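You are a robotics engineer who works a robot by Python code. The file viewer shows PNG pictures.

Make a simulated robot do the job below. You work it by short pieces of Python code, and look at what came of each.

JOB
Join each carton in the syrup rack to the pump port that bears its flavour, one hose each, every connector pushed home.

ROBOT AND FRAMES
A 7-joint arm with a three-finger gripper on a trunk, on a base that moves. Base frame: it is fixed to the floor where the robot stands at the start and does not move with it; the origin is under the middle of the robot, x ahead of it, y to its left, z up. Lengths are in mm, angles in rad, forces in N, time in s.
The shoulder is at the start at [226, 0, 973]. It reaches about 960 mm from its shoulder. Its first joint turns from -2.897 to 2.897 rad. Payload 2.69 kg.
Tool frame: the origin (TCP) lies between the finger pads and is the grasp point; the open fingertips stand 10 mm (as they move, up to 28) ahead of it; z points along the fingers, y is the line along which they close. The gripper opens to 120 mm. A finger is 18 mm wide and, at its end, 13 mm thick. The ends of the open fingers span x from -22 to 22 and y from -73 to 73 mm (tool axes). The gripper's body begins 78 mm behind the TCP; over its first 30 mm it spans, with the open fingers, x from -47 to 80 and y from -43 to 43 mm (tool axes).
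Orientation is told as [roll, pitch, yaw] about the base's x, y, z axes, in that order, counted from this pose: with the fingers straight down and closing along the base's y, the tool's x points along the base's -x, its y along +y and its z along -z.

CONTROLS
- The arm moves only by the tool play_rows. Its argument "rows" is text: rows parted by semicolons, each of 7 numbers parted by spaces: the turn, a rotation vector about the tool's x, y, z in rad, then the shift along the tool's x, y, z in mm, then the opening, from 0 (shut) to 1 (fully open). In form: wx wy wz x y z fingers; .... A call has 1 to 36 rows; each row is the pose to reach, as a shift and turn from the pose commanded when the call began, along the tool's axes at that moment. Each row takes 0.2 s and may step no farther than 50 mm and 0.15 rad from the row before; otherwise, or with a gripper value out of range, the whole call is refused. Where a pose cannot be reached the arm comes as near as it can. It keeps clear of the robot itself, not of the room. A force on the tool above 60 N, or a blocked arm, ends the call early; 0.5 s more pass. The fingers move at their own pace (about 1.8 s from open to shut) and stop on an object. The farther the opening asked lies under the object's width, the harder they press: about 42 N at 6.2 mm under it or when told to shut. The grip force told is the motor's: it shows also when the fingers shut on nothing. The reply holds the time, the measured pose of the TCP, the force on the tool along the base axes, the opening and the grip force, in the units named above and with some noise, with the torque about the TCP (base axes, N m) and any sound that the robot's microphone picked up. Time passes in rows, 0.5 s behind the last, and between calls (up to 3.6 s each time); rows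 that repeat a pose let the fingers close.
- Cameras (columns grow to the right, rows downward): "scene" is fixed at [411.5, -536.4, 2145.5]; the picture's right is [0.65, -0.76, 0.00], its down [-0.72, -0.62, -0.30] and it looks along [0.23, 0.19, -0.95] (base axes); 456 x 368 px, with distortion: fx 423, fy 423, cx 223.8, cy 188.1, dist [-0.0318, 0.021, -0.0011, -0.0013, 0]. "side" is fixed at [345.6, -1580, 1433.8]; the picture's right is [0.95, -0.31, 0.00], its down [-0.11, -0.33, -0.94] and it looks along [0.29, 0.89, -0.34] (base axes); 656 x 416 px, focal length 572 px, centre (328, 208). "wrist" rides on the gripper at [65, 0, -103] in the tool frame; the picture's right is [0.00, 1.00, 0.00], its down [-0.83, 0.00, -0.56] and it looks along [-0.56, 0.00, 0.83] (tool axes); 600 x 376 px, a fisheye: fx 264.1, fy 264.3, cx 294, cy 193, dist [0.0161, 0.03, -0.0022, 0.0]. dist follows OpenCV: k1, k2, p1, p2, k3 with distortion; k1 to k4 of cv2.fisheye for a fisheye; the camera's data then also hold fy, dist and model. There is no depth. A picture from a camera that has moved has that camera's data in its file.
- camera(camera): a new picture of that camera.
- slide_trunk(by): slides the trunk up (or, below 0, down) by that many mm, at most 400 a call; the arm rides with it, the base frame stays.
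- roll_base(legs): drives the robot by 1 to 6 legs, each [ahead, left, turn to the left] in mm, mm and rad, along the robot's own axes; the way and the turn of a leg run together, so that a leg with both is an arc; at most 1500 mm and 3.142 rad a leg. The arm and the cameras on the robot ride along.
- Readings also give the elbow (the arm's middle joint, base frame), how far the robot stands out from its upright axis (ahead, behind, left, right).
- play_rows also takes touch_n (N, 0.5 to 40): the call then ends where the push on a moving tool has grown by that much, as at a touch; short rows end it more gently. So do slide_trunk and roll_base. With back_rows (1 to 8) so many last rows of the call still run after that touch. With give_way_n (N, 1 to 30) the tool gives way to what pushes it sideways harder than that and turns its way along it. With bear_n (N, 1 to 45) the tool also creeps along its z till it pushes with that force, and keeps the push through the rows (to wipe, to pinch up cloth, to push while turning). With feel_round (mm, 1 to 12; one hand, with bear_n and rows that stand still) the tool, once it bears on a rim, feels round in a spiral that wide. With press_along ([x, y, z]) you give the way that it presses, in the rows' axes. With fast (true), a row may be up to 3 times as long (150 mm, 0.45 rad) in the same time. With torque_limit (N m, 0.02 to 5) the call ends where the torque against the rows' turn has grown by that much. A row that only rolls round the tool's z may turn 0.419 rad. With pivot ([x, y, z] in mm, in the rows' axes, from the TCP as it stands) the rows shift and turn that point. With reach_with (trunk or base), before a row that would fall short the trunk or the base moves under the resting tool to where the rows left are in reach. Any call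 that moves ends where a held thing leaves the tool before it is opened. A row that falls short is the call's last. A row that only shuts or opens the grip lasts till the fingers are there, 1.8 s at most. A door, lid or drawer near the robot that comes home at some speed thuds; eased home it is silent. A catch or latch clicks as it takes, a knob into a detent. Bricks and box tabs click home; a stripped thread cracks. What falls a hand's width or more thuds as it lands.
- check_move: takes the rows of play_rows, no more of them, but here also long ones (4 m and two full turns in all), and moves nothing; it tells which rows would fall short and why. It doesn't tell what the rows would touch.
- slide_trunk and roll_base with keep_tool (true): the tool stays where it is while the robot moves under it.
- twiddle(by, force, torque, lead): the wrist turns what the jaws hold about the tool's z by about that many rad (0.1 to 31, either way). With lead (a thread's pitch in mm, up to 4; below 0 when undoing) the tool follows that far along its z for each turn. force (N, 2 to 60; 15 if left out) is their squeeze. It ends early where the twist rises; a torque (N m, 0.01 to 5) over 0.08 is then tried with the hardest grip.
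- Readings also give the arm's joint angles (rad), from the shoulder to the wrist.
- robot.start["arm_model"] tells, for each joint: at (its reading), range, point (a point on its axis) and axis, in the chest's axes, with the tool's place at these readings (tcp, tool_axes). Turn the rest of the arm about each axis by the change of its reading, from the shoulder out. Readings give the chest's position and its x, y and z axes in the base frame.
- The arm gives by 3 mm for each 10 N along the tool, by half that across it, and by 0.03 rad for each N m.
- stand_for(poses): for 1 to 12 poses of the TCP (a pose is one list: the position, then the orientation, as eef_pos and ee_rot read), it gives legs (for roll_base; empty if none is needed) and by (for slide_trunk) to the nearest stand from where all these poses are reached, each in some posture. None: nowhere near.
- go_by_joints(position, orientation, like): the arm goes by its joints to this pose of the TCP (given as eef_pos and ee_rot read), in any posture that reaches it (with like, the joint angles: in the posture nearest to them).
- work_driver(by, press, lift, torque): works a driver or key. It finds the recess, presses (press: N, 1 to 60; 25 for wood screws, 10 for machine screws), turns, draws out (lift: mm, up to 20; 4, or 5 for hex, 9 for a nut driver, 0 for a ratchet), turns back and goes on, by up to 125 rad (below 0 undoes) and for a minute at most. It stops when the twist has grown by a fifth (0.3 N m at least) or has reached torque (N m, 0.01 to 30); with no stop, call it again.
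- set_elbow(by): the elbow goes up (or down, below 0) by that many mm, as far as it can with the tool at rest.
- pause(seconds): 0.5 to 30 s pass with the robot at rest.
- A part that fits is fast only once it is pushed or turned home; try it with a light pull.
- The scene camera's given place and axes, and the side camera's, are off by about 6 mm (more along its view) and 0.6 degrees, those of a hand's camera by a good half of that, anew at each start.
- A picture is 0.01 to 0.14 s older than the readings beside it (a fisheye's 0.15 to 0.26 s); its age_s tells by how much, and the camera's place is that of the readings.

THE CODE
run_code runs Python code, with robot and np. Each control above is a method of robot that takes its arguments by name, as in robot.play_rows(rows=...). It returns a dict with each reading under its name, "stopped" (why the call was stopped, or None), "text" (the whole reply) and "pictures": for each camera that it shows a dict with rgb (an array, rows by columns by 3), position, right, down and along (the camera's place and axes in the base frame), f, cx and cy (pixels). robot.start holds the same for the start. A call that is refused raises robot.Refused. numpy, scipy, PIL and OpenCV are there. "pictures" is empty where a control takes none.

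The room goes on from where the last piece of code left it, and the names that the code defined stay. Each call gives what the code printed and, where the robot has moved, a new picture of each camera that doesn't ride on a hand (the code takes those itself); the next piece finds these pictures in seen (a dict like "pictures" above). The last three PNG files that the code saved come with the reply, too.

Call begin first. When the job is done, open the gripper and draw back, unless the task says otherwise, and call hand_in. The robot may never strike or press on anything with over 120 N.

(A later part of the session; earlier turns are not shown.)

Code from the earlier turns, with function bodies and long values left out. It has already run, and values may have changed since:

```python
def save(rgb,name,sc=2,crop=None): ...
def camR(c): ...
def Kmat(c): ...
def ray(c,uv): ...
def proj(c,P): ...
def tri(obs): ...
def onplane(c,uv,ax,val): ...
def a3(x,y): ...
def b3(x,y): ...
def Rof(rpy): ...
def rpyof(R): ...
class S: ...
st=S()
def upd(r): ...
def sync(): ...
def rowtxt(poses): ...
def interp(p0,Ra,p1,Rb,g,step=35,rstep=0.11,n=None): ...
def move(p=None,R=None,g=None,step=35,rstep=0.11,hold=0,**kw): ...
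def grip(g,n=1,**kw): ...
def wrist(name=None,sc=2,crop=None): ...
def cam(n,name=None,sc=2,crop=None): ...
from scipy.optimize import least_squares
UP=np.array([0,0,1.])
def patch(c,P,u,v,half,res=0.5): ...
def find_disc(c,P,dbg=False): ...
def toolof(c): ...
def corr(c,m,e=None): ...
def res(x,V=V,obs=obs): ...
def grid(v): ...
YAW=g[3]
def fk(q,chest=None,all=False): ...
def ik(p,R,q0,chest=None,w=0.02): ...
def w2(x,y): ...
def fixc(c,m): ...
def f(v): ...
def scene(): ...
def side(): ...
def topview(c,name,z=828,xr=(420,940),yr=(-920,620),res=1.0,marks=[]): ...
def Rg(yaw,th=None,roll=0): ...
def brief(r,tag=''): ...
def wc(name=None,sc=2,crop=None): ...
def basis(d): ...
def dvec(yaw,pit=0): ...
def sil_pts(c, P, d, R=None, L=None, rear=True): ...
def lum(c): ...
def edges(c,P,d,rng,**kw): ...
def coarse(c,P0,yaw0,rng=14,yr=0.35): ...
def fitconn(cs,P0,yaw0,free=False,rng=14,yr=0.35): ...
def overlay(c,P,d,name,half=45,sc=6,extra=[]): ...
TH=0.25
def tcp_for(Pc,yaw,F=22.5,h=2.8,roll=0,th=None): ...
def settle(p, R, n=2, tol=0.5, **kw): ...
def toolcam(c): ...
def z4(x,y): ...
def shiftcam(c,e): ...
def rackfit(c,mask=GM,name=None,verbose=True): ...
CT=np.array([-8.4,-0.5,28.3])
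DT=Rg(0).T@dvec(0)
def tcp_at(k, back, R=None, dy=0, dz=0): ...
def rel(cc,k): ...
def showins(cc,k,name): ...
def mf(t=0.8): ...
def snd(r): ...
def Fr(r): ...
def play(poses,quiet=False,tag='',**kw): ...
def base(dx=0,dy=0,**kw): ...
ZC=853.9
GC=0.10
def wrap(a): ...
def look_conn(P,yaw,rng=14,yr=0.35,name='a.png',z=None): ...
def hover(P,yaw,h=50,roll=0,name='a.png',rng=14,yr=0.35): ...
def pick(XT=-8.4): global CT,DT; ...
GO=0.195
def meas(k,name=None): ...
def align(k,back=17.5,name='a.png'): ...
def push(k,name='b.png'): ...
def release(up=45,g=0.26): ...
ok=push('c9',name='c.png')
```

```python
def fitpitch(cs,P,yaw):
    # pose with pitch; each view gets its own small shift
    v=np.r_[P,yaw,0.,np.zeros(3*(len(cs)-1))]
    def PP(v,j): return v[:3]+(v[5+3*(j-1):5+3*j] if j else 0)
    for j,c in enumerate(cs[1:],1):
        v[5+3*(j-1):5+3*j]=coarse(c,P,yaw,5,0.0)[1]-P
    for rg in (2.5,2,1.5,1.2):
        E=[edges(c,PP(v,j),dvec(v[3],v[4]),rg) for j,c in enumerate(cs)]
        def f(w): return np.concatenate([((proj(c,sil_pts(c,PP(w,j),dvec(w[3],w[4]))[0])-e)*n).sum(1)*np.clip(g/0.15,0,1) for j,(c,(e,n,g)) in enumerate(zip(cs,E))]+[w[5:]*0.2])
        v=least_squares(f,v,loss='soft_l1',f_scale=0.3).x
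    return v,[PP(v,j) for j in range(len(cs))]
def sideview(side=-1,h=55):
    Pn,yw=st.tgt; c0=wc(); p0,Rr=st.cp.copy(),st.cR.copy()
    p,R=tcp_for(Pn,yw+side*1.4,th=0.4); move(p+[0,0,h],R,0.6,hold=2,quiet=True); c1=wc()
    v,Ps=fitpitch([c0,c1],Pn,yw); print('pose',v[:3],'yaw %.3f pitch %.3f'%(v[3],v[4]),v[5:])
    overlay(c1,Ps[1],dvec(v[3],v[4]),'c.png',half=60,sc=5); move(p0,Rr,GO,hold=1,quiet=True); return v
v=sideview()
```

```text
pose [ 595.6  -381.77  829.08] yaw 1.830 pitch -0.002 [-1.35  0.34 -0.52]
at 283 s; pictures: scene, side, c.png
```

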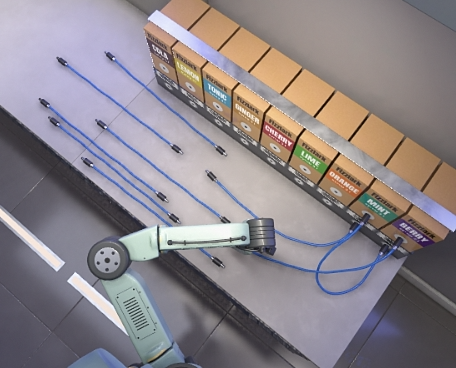

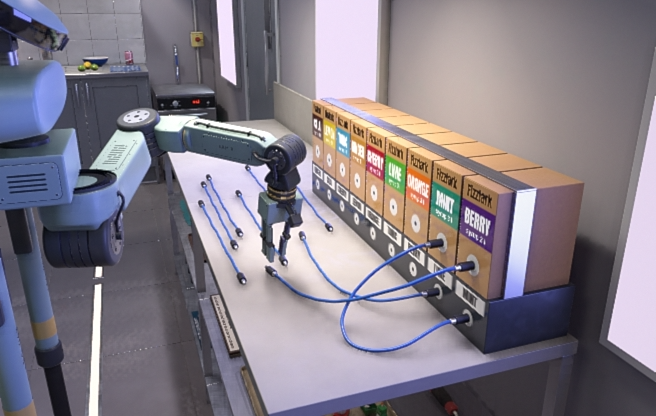

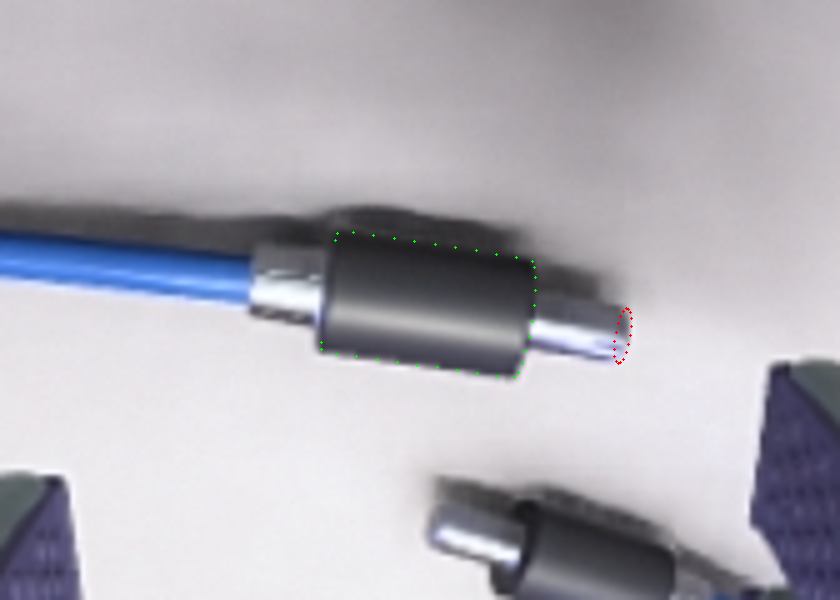

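```python
ok=pick()
if ok:
    r=move([615,-410,915],Rg(1.7),step=12,quiet=True)
    r=move([700,-455,930],Rg(1.0),step=15,rstep=0.07,quiet=True)
    r=move(tcp_at('p7',70,dz=15),Rg(YAW),step=15,rstep=0.07)
    ok=align('p7',name='b.png'); print(ok); wc('c.png')
```

```text
conn [ 595.63 -380.53  828.5 ] yaw 1.821 score 0.48 res 0.16
  touch z 852.7 tool [-7.76 -1.65 28.28] dyaw 0.001 sc 0.47 res 0.16
  touch z 853.5 tool [-9.3  -1.   28.65] dyaw 0.006 sc 0.46 res 0.19
held: gap 18.1 gf 32.3 CT [-9.3  -0.5  28.65]
 p [783.4, -542.2, 903.5] rpy [-0.008, -0.254, 0.033] F [-0.3, -0.4, -0.4] gap 18.1 gf 32.4 elbz 1091 q7 -0.897 
  far [39.62 -0.84  0.3 ] [ 0.   -0.01] 189
  near [19.94 -0.12  1.06] [ 0.01 -0.01] 177
  near [17.94  0.4   1.39] [ 0.01 -0.01] 174
  near [17.39  0.82  0.35] [ 0.01 -0.01] 178
  near [17.62  0.76  1.01] [ 0.01 -0.01] 172
  near [17.6   0.76  1.01] [ 0.01 -0.01] 173
True
at 309 s; pictures: scene, side, a.png, b.png, c.png
```

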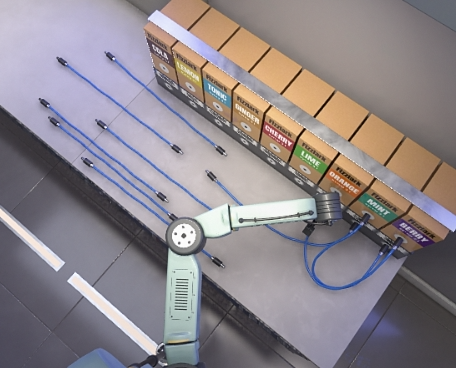

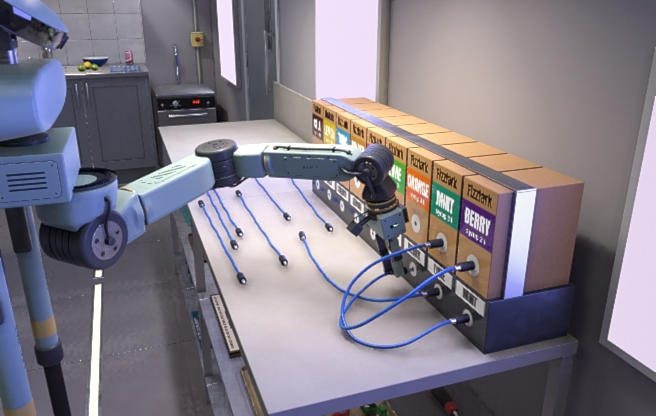

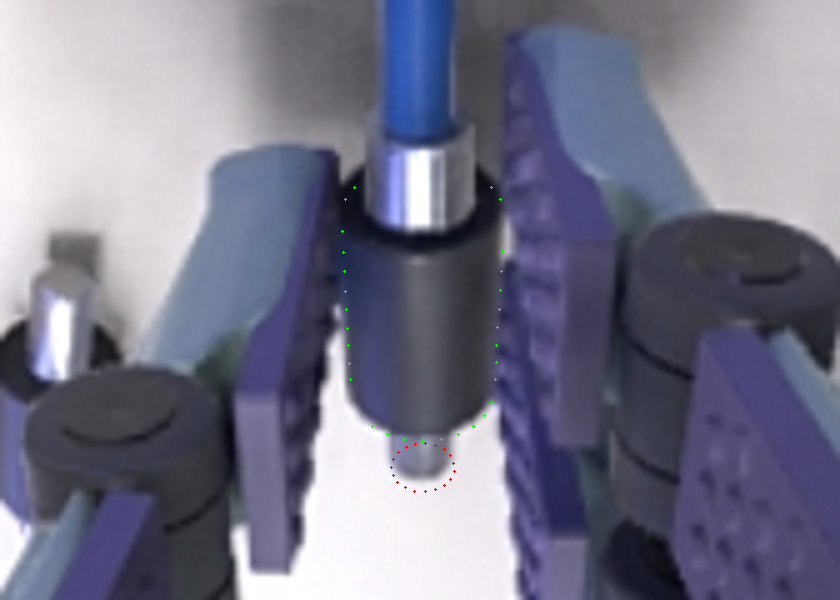

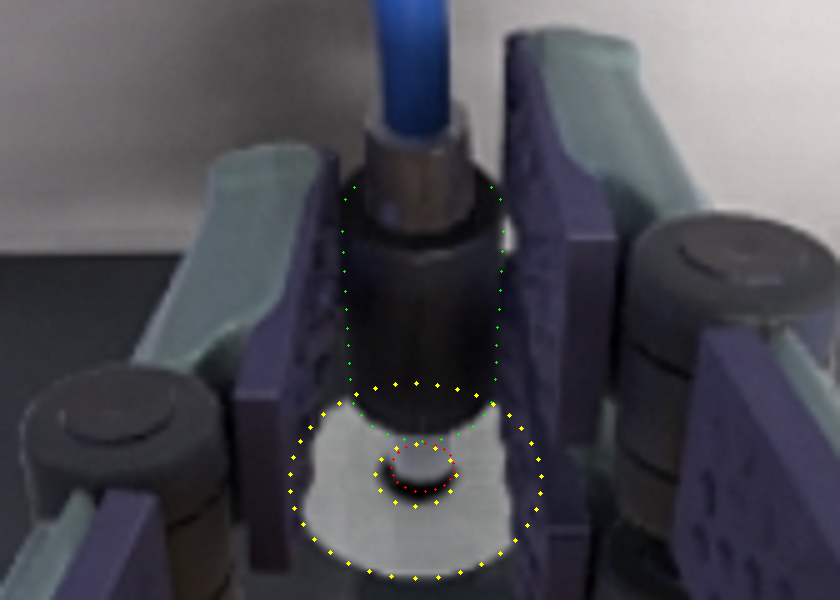

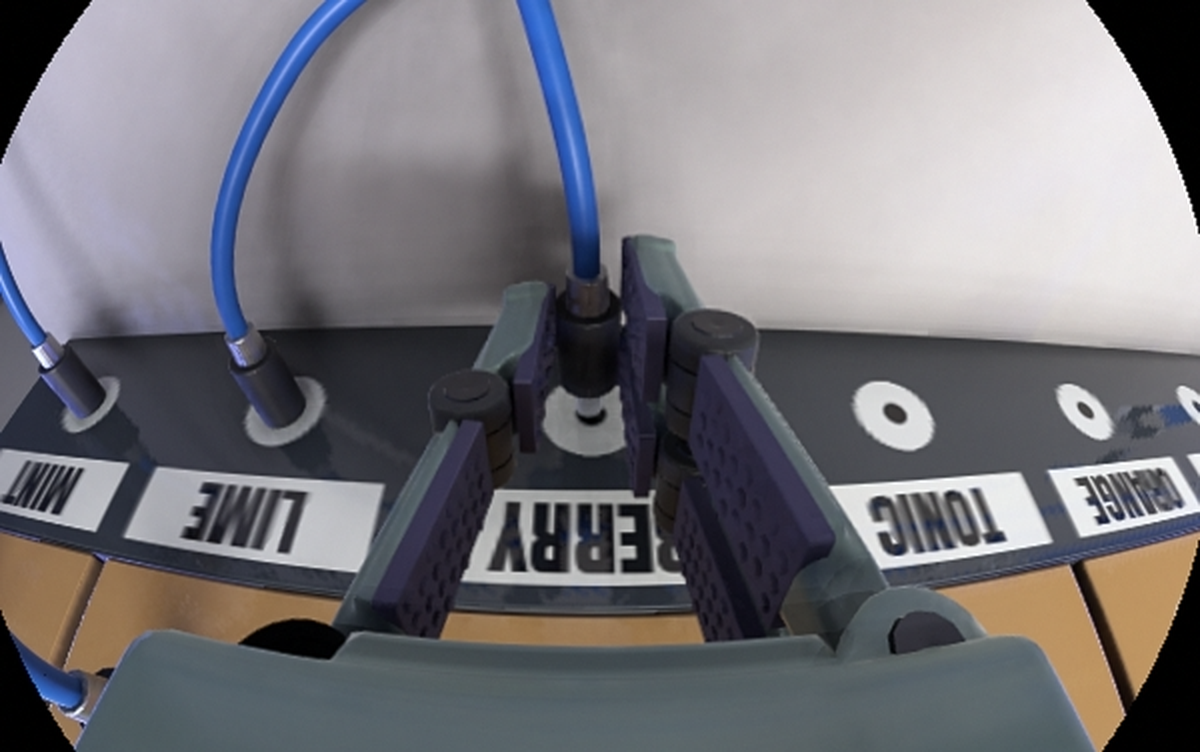

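```python
ok=push('p7',name='b.png'); print(ok)
if ok:
    release(); r=move([760,-400,1020],Rg(0.6),GO); topview(scene(),'c.png')
```

```text
0 F [-0.3 -0.2  0. ] rel [16.21 -0.39  0.93] gap 18.1 
   1 F [ 0.2 -0.1 -0.1] rel [15.24  0.14  0.67] gap 18.1 
   2 F [-0.2  0.1 -0.1] rel [13.37  0.06 -0.05] gap 18.1 
   3 F [-0.4 -0.3  0.2] rel [12.48  0.56  0.59] gap 18.1 
   4 F [-1.5 -0.5  0.1] rel [11.15  0.09  0.62] gap 18.1 
   5 F [-3.1 -1.   0.5] rel [9.9  0.18 0.64] gap 18.1 
   6 F [-4.5  0.1  1.7] rel [9.19 0.15 0.57] gap 18.1 
   7 F [-3.  -0.3  0.1] rel [6.44 0.21 0.58] gap 18.1 
   8 F [-5.1 -0.5  0.4] rel [5.74 0.15 0.66] gap 18.1 
   9 F [-6.8  1.3  0.1] rel [5.08 0.13 0.67] gap 18.1 
   10 F [-9.4  1.1  0.2] rel [4.48 0.15 0.67] gap 18.1 
   11 F [-10.1   0.4   0. ] rel [4.17 0.12 0.69] gap 18.1 
   12 F [-11.3   0.6   0.5] rel [4.02 0.15 0.71] gap 18.1 
   13 F [-13.2   0.3   0.3] rel [3.33 0.16 0.72] gap 18.1 
   14 F [-10.2   0.2   0.5] rel [1.17 0.2  0.64] gap 18.1 
   ['heard: snap']
   15 F [-11.1  -0.1  -0.1] rel [-0.51  0.39  0.65] gap 18.1 SNAP
   16 F [-15.6   0.7   0.8] rel [-0.56  0.36  0.6 ] gap 18.1 
   17 F [-17.8   2.1   2.2] rel [-0.57  0.4   0.6 ] gap 18.1 
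   18 F [-22.    3.2   0.5] rel [-0.63  0.52  0.54] gap 18.1 
  torque [0.07, 0.42, 0.09]
  pull [ 6.3  0.8 -0.3] rel [-0.63  0.45  0.35] moved -0.00
True
 p [795.6, -541.9, 947.9] rpy [0.003, -0.248, 0.038] F [-0.9, 0.7, 0.2] gap 30.6 gf 0.1 elbz 1114 q7 -0.864 
 p [760.7, -398.6, 1020.6] rpy [-0.004, -0.25, 0.604] F [-0.5, -0.3, -0.2] gap 23.7 gf 0.0 elbz 1156 q7 -1.155
at 330 s; pictures: scene, side, b.png, c.png
```

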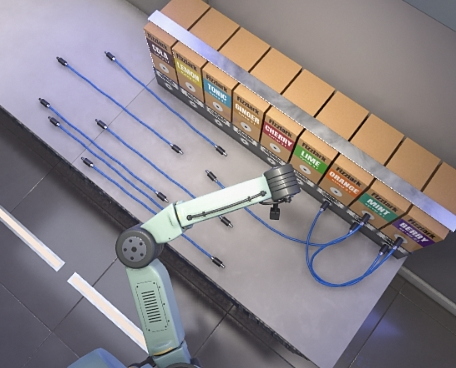

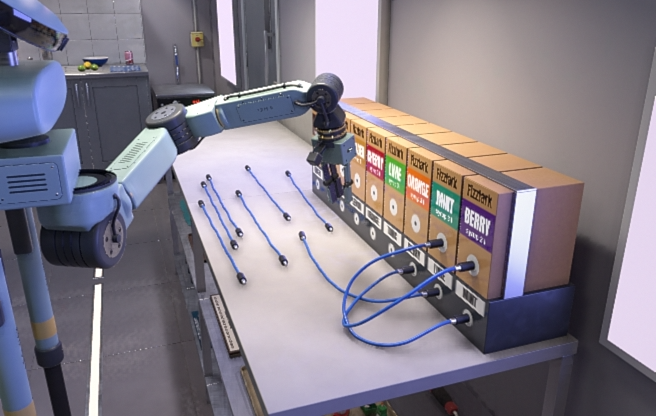

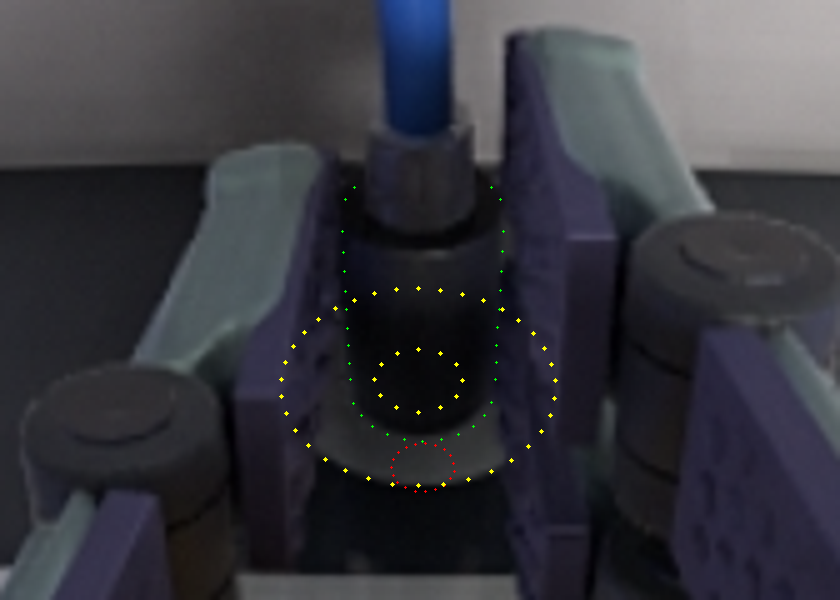

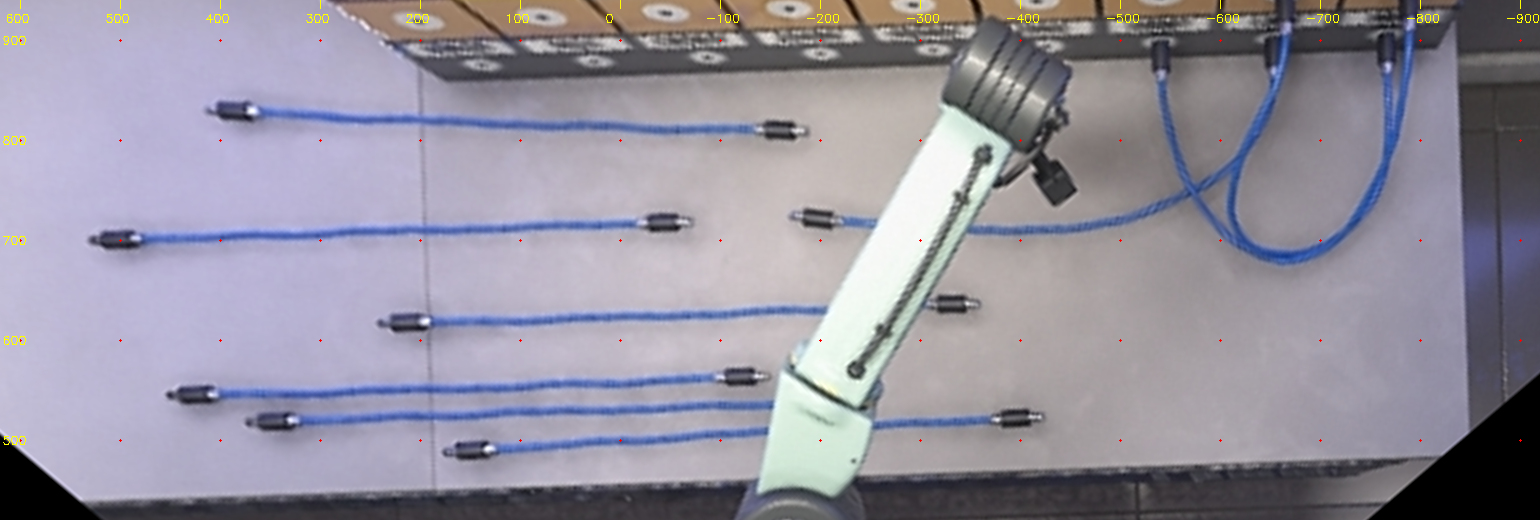

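```python
def zcontact(roll): return 820.65+max(33.25*np.cos(roll)-11.7*np.sin(roll),30.0*np.cos(roll)+19*np.sin(roll))
def pick(XT=-8.5):
    global CT,DT
    Pn,yw=st.tgt; roll=st.roll; zc=zcontact(roll)
    p,R=tcp_for(Pn,yw,F=22.0,roll=roll); p[2]=zc
    r=move(p+[0,0,22],R,GO,hold=1,quiet=True)
    c,Pn,yw2,sc,e=look_conn(Pn,yw,5,0.07,None)
    yw=(yw+yw2)/2; R=Rg(yw,roll=roll)
    def corr_xy(c,Pn,zc):
        tp=c['tp2'].copy(); tp[2]=zc; q=c['tR2'].T@(Pn-tp)
        d=dvec(yw); l=np.cross(UP,d)
        return d*(-(q[0]-XT))/np.cos(TH)+l*(q[1]+0.4),q
    dxy,q=corr_xy(c,Pn,p[2])
    r=move(np.r_[(st.cp+dxy)[:2],p[2]+4],R,hold=1,step=8,touch_n=4,quiet=True)
    if r['stopped']: print('early touch',st.p,r['force']); wc('a.png',4,(200,80,400,230)); return False
    for it in range(4):
        r=move(st.cp-[0,0,9],step=0.7,touch_n=3.5,quiet=True)
        if not r['stopped']: print('no table touch'); return False
        upd(robot.pause(seconds=0.5))
        c=wc(); zt=(c['tp2'][2]+st.p[2])/2
        c=shiftcam(c,np.r_[0,0,zc-c['tp2'][2],0,0,0]); v,sc,e=fitconn([c],Pn[:2],yw,rng=4,yr=0.07); Pn=v[[0,1,3]]
        dxy,q=corr_xy(c,Pn,zc); print('  touch z %.1f (%.1f)'%(zt,zc),'tool',q,'dyaw %.3f sc %.2f res %.2f'%(v[2]-yw,sc,e))
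        if abs(zt-zc)>2.5: print('touch height odd'); overlay(c,Pn,dvec(v[2]),'a.png',half=70,sc=4); return False
        if -1.0<q[0]-XT<0.45 and abs(q[1]+0.4)<1.7: break
        r=move(st.cp+[0,0,2.5],quiet=True); r=move(st.cp+dxy*0.8,hold=1,quiet=True)
    r=grip(GC,2,quiet=True)
    CT=np.array([q[0],-0.5,q[2]]); DT=Rg(0).T@dvec(0)
    r=move(st.cp+[0,0,15],step=5,hold=2,quiet=True)
    c=wc(); st.held=c; overlay(c,c['tp2']+c['tR2']@CT,c['tR2']@DT,'a.png',half=60,sc=5)
    print('held: gap',r['finger_gap'],'gf',r['grasp_force'],'CT',CT)
    return 16<r['finger_gap']<19.5
def at(P,yaw,z):
    R=Rg(yaw); p=np.array([P[0],P[1],0.])-R@CT; p[2]=z; return p,R
def place(P,yaw):
    p,R=at(P,yaw,ZC+6); r=move(p,R,step=12,hold=1,quiet=True)
    r=move(st.cp-[0,0,11],step=1,touch_n=3.5,quiet=True); print('placed at z',st.p[2],bool(r['stopped']))
    r=move(st.cp+[0,0,0.7],quiet=True); grip(GO,2,quiet=True); r=move(st.cp+[0,0,50],step=12)
r=move([725,-260,960],Rg(1.45))
hover([722,-197],1.47); brief(st.r)
```

```text
p [725.0, -262.8, 959.7] rpy [-0.001, -0.255, 1.45] F [0.7, -1.0, 0.0] gap 23.7 gf 0.0 elbz 1138 q7 -1.744 
  conn [ 721.92 -198.55  828.5 ] yaw 1.438 score 0.47 res 0.17
 p [718.6, -213.7, 902.9] rpy [0.001, -0.252, 1.47] F [0.4, -0.8, 0.0] gap 23.7 gf 0.0 elbz 1109 q7 -1.686 ['mean force: [0.09, 0.25, -0.42]']
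at 333 s; pictures: scene, side, a.png, b.png
```

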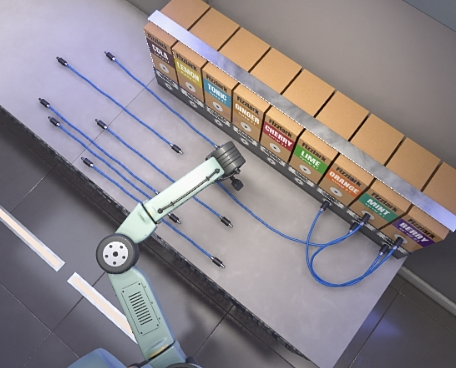

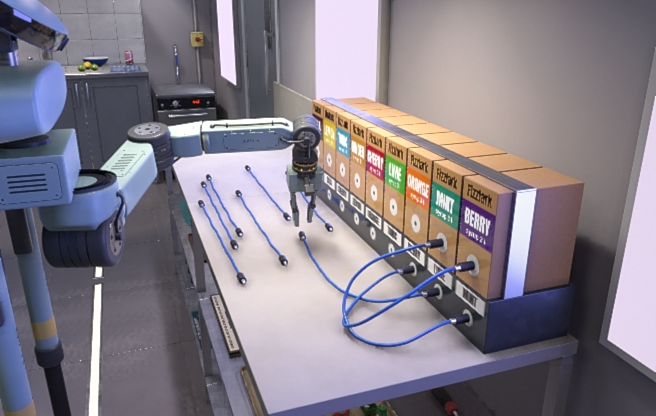

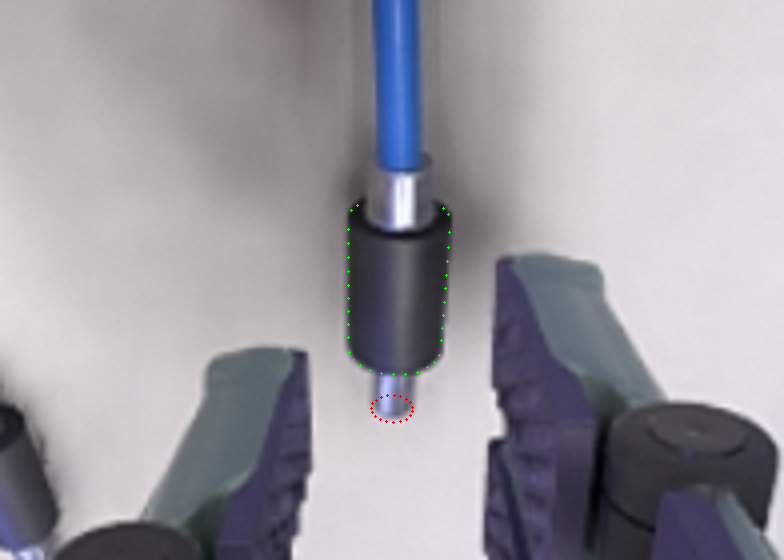

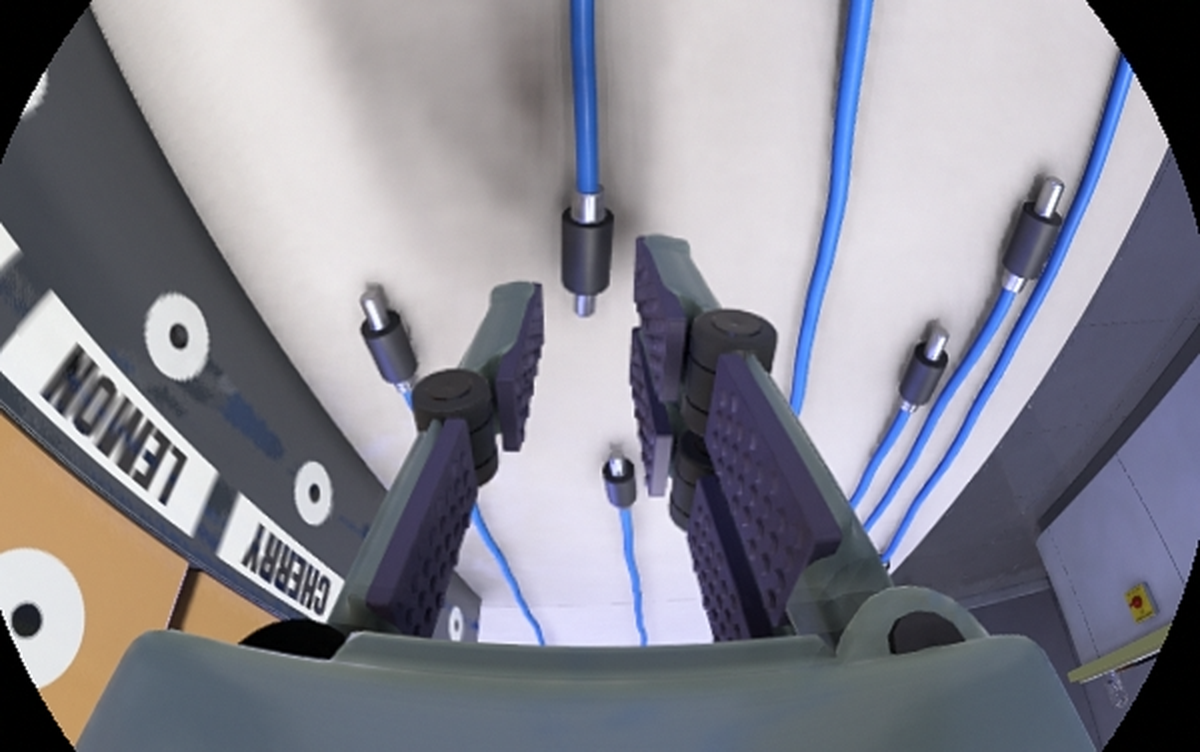

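```python
ok=pick()
if ok:
    r=move(*at([715,-225],1.5,950),step=12,quiet=True)
    r=move(*at([560,-300],1.85,950),step=15,quiet=True); print(r['force'])
    place([570,-272],1.8)
    r=move([640,-200,1000],Rg(1.57))
    r=base(0,420); r=base(0,350)
    topview(scene(),'c.png')
```

```text
conn [ 722.44 -197.11  828.5 ] yaw 1.441 score 0.46 res 0.15
  touch z 855.0 (853.9) tool [-5.6  -0.06 27.62] dyaw -0.003 sc 0.43 res 0.21
  touch z 854.4 (853.9) tool [-8.44 -0.09 28.34] dyaw 0.002 sc 0.43 res 0.15
held: gap 17.6 gf 27.7 CT [-8.44 -0.5  28.34]
[-0.1, 0.6, -0.2]
placed at z 855.0 True
 p [574.2, -286.5, 909.1] rpy [0.002, -0.247, 1.802] F [0.5, -0.5, 0.0] gap 23.8 gf 0.1 elbz 1121 q7 -2.274 
 p [639.6, -200.8, 1000.1] rpy [-0.003, -0.245, 1.573] F [-0.6, -0.9, -0.2] gap 23.8 gf 0.1 elbz 1150 q7 -1.733 
base [1.0, -140.9, -0.002] [640.9, 212.7, 1000.9] []
base [2.2, 206.1, 0.001] [640.0, 563.5, 1000.8] []
at 365 s; pictures: scene, side, a.png, c.png
```

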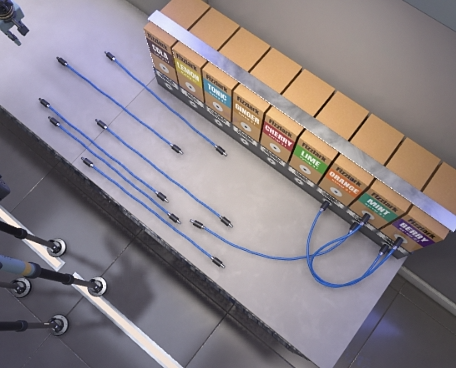

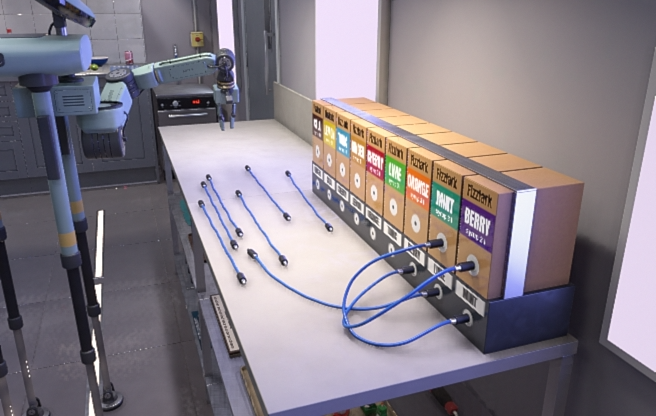

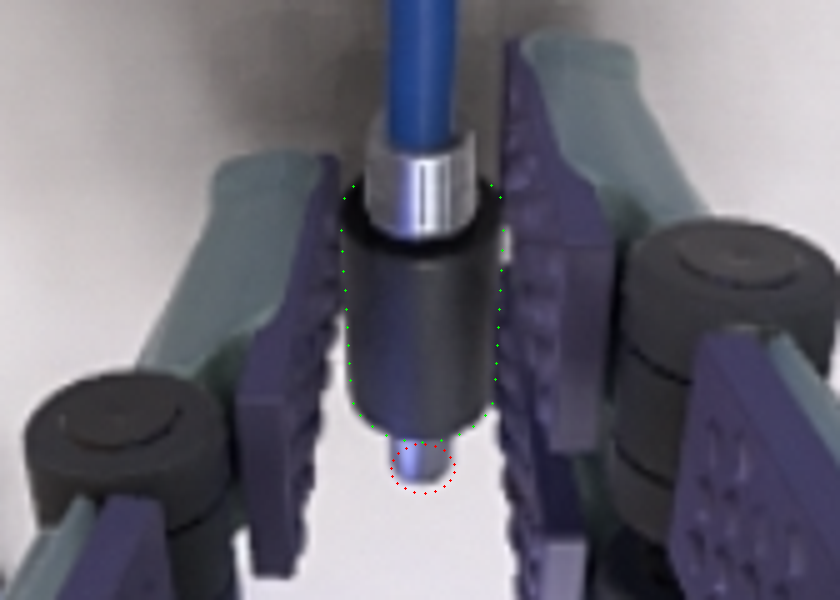

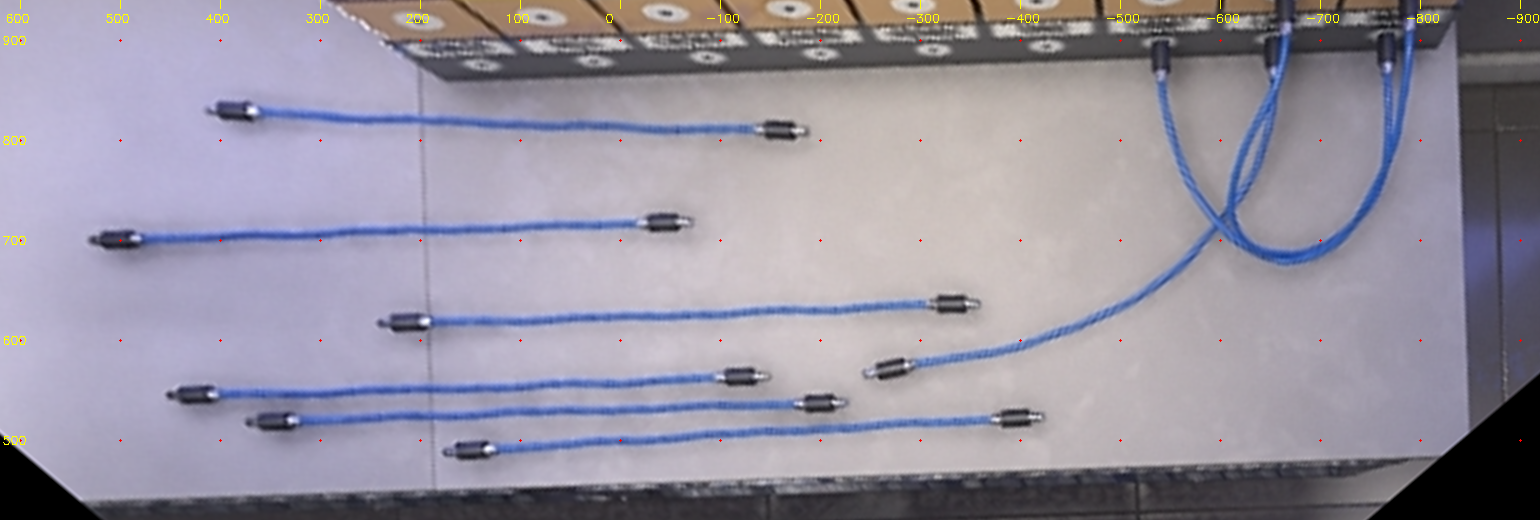

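```python
r=move([800,400,960],Rg(1.52))
hover([828,387],1.52); brief(st.r)
```

```text
p [798.8, 398.6, 961.2] rpy [0.003, -0.248, 1.52] F [0.3, 0.0, 0.3] gap 23.8 gf 0.1 elbz 1135 q7 -1.93 
  conn [829.48 385.24 828.5 ] yaw 1.531 score 0.47 res 0.20
 p [826.8, 369.0, 904.3] rpy [0.001, -0.253, 1.521] F [-0.4, -0.9, 0.2] gap 23.8 gf 0.1 elbz 1107 q7 -1.979 ['mean force: [0.42, 0.31, -0.53]']
at 368 s; pictures: scene, side, a.png, b.png
```

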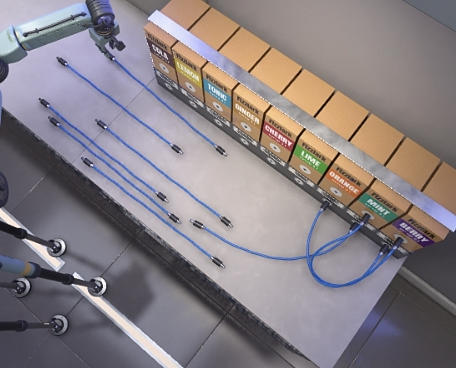

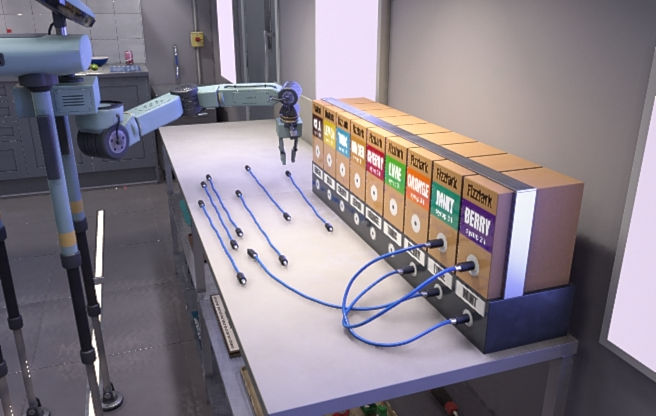

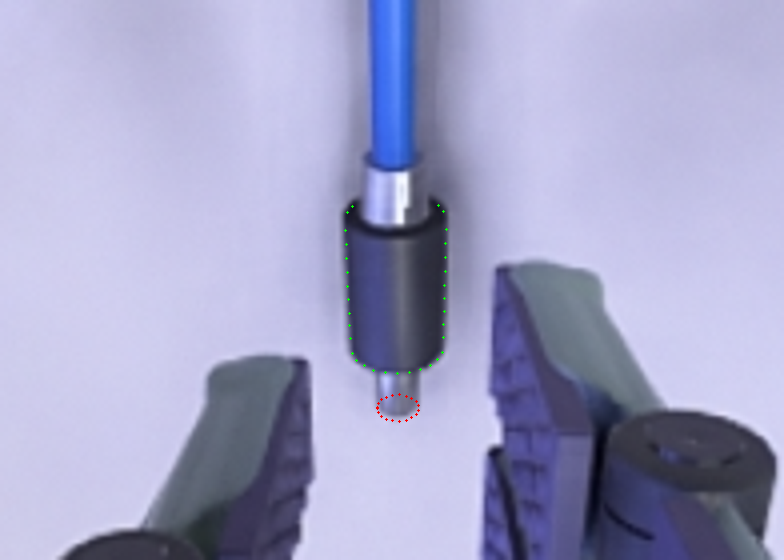

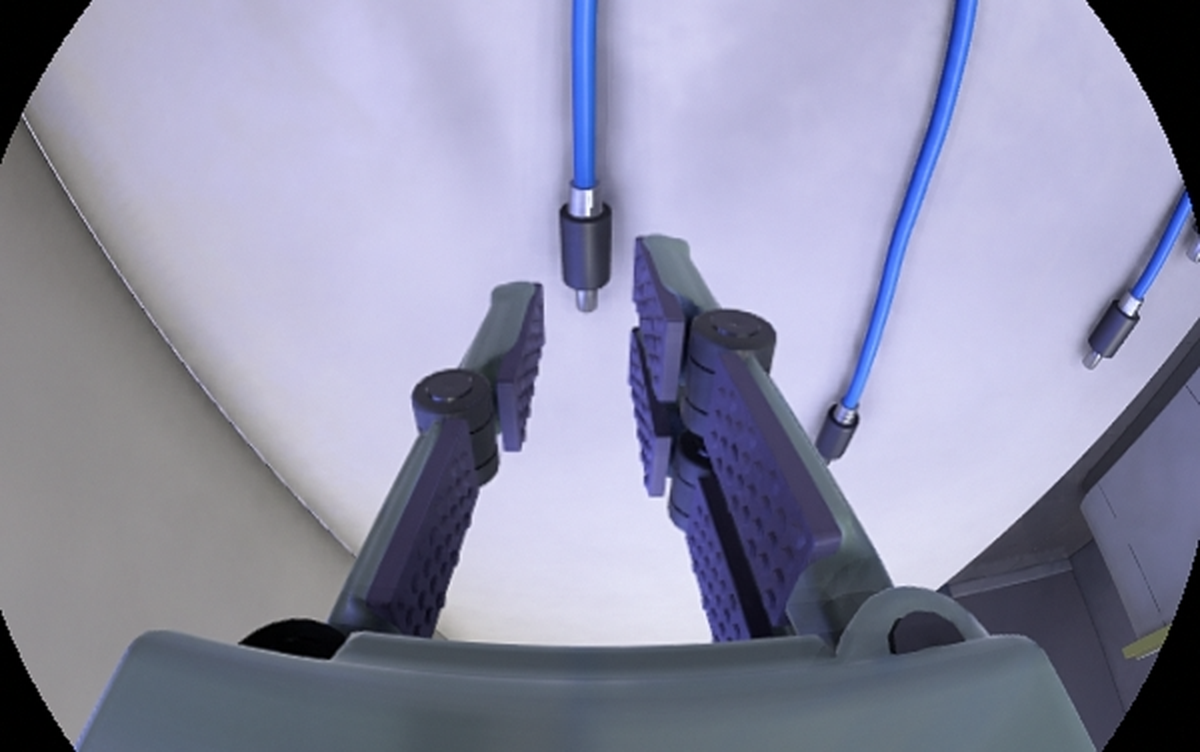

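```python
ok=pick()
if ok:
    r=move(*at([790,515],1.6,875),step=10,quiet=True)
    place([790,520],1.6)
    r=move([720,300,980],Rg(0.3))
    r=base(0,-150)
    r=move([720,30,960],Rg(-1.2))
    topview(scene(),'c.png')
```

```text
conn [829.73 385.52 828.5 ] yaw 1.536 score 0.48 res 0.17
  touch z 854.7 (853.9) tool [-6.85  0.45 27.98] dyaw 0.009 sc 0.43 res 0.23
  touch z 855.5 (853.9) tool [-8.51  0.03 28.45] dyaw 0.003 sc 0.43 res 0.19
held: gap 17.6 gf 24.7 CT [-8.51 -0.5  28.45]
placed at z 854.5 True
 p [791.0, 504.8, 909.5] rpy [-0.003, -0.248, 1.6] F [0.3, -0.1, -0.1] gap 23.2 gf 0.0 elbz 1100 q7 -1.808 
 p [722.5, 299.9, 983.1] rpy [0.002, -0.25, 0.302] F [0.4, -0.4, -0.2] gap 23.2 gf 0.1 elbz 1129 q7 -1.08 
base [-0.5, 66.0, 0.004] [720.9, 158.1, 982.7] []
 p [719.5, 29.8, 958.7] rpy [0.0, -0.249, -1.202] F [0.3, 0.8, 0.5] gap 23.2 gf 0.1 elbz 1065 q7 0.258
at 398 s; pictures: scene, side, a.png, c.png
```

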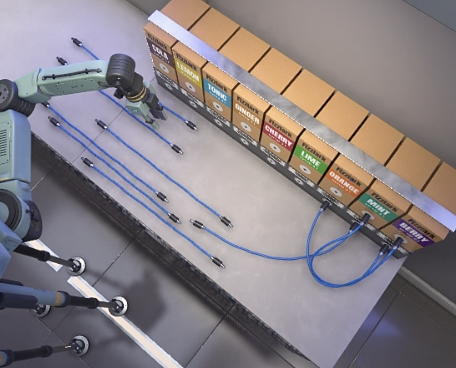

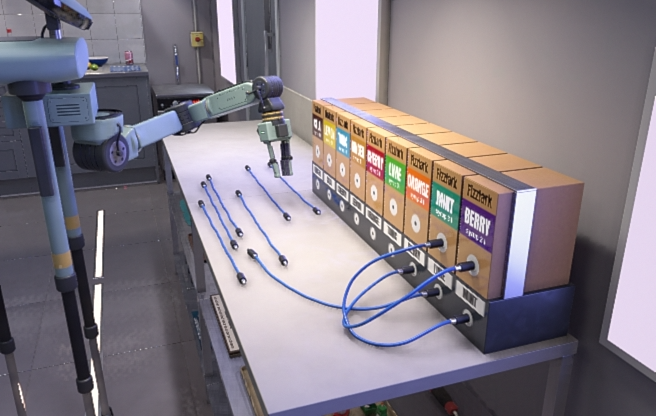

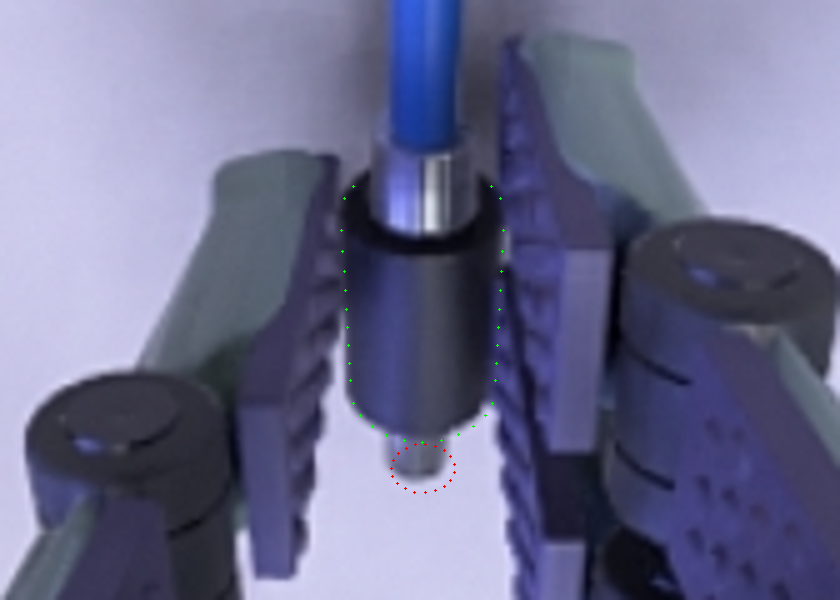

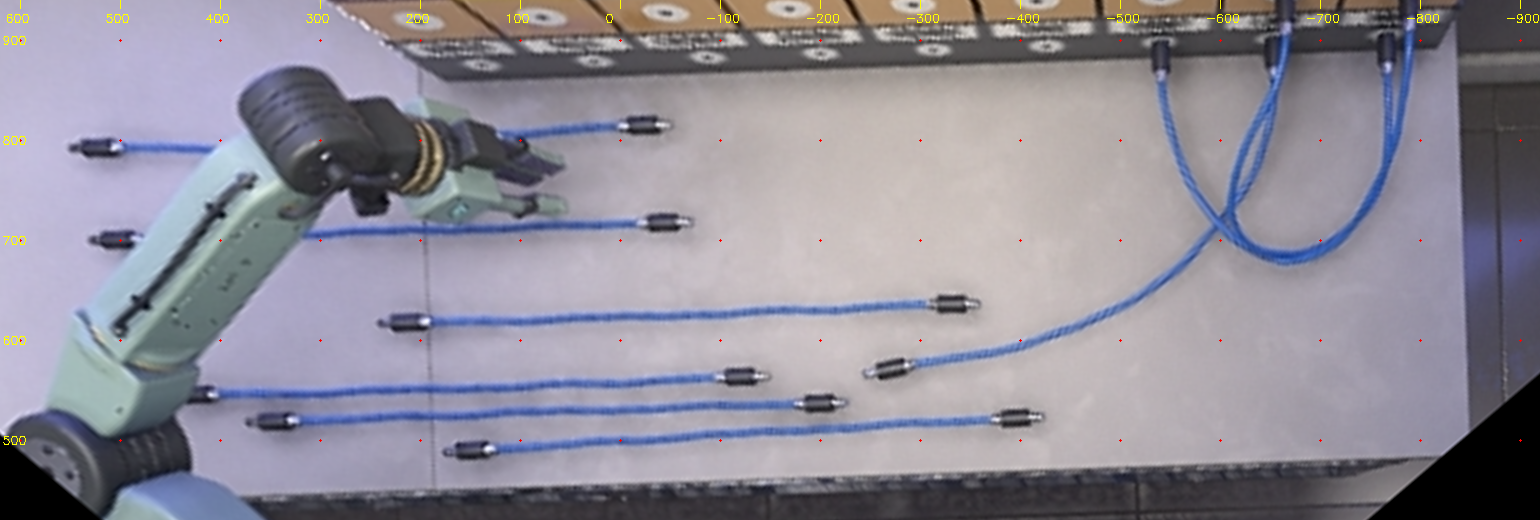

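```python
r=move([770,0,930],Rg(-1.52,roll=0.14),quiet=True)
hover([815,-26],-1.52,roll=0.14); brief(st.r)
```

```text
conn [813.46 -21.85 828.5 ] yaw -1.525 score 0.47 res 0.11
 p [811.5, -11.4, 904.8] rpy [0.147, -0.248, -1.556] F [0.5, -0.2, -0.4] gap 23.2 gf 0.1 elbz 1039 q7 0.698 ['mean force: [0.72, 0.16, -0.01]']
at 400 s; pictures: scene, side, a.png, b.png
```

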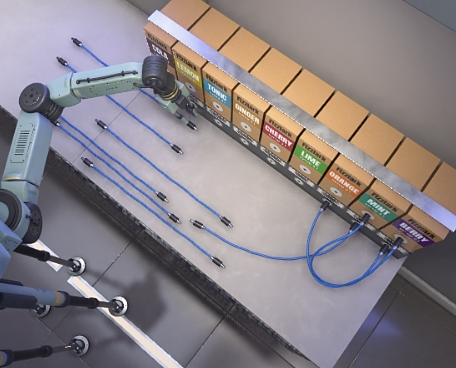

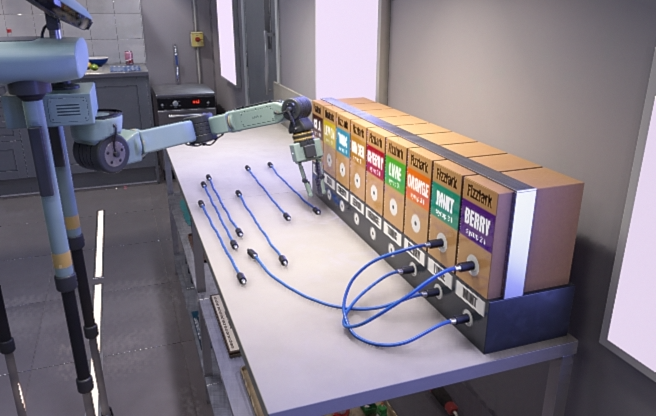

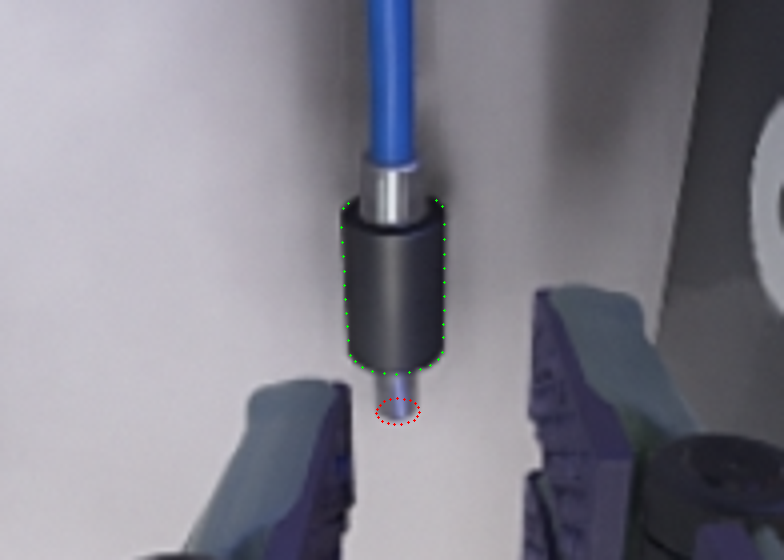

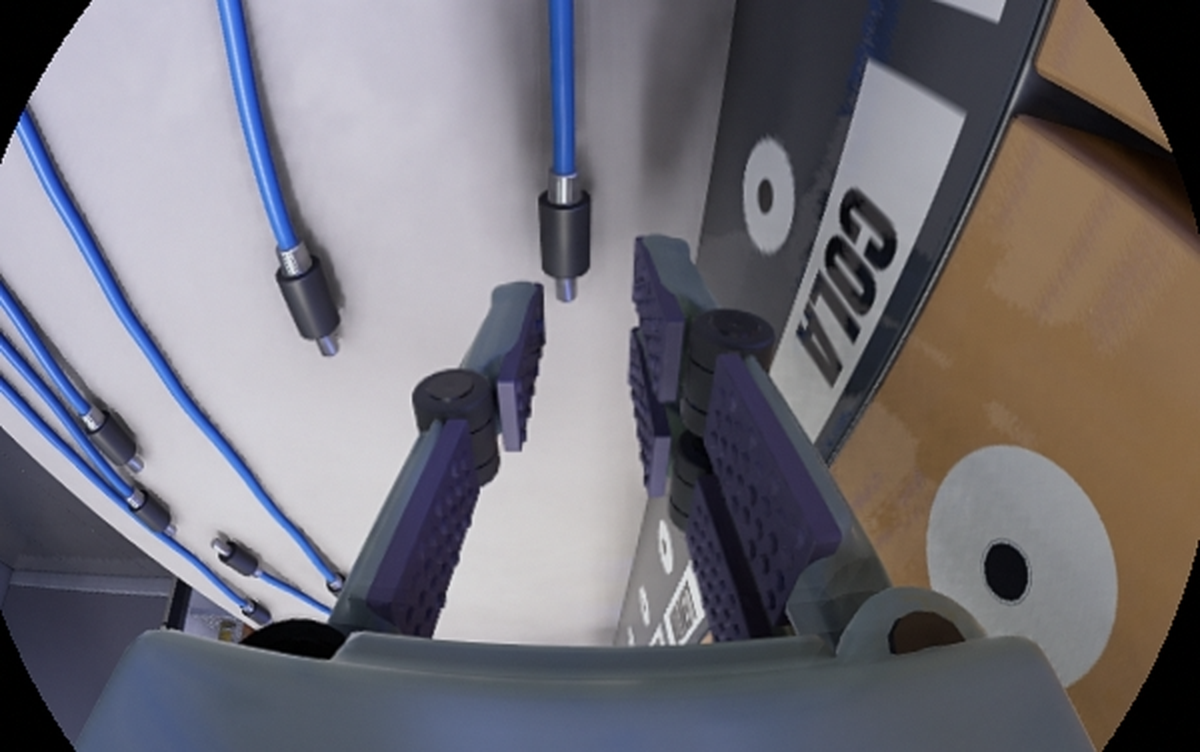

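```python
ok=pick()
if ok:
    r=move([790,-5,905],Rg(-1.3,roll=0.14),step=12,quiet=True)
    r=move(tcp_at('p2',52,dz=12),Rg(YAW),step=15,rstep=0.07)
    ok=align('p2',name='b.png'); print(ok); topview(scene(),'c.png')
```

```text
conn [813.9  -22.32 828.5 ] yaw -1.532 score 0.47 res 0.17
  touch z 854.6 (853.0) tool [-7.28  0.4  27.37] dyaw -0.002 sc 0.47 res 0.18
  touch z 854.1 (853.0) tool [-8.82 -0.02 27.71] dyaw 0.006 sc 0.47 res 0.15
held: gap 17.6 gf 25.0 CT [-8.82 -0.5  27.71]
 p [786.6, 8.0, 900.1] rpy [-0.004, -0.25, 0.03] F [0.8, 0.3, -0.2] gap 17.6 gf 24.4 elbz 1051 q7 -1.009 
  far [39.63 -0.52  1.75] [ 0.   -0.01] 157
  near [19.6   0.54  0.94] [ 0.01 -0.  ] 152
  near [17.64 -0.41  0.93] [ 0.01 -0.01] 150
  near [18.25  0.46  0.79] [ 0.01 -0.01] 147
True
at 423 s; pictures: scene, side, a.png, b.png, c.png
```

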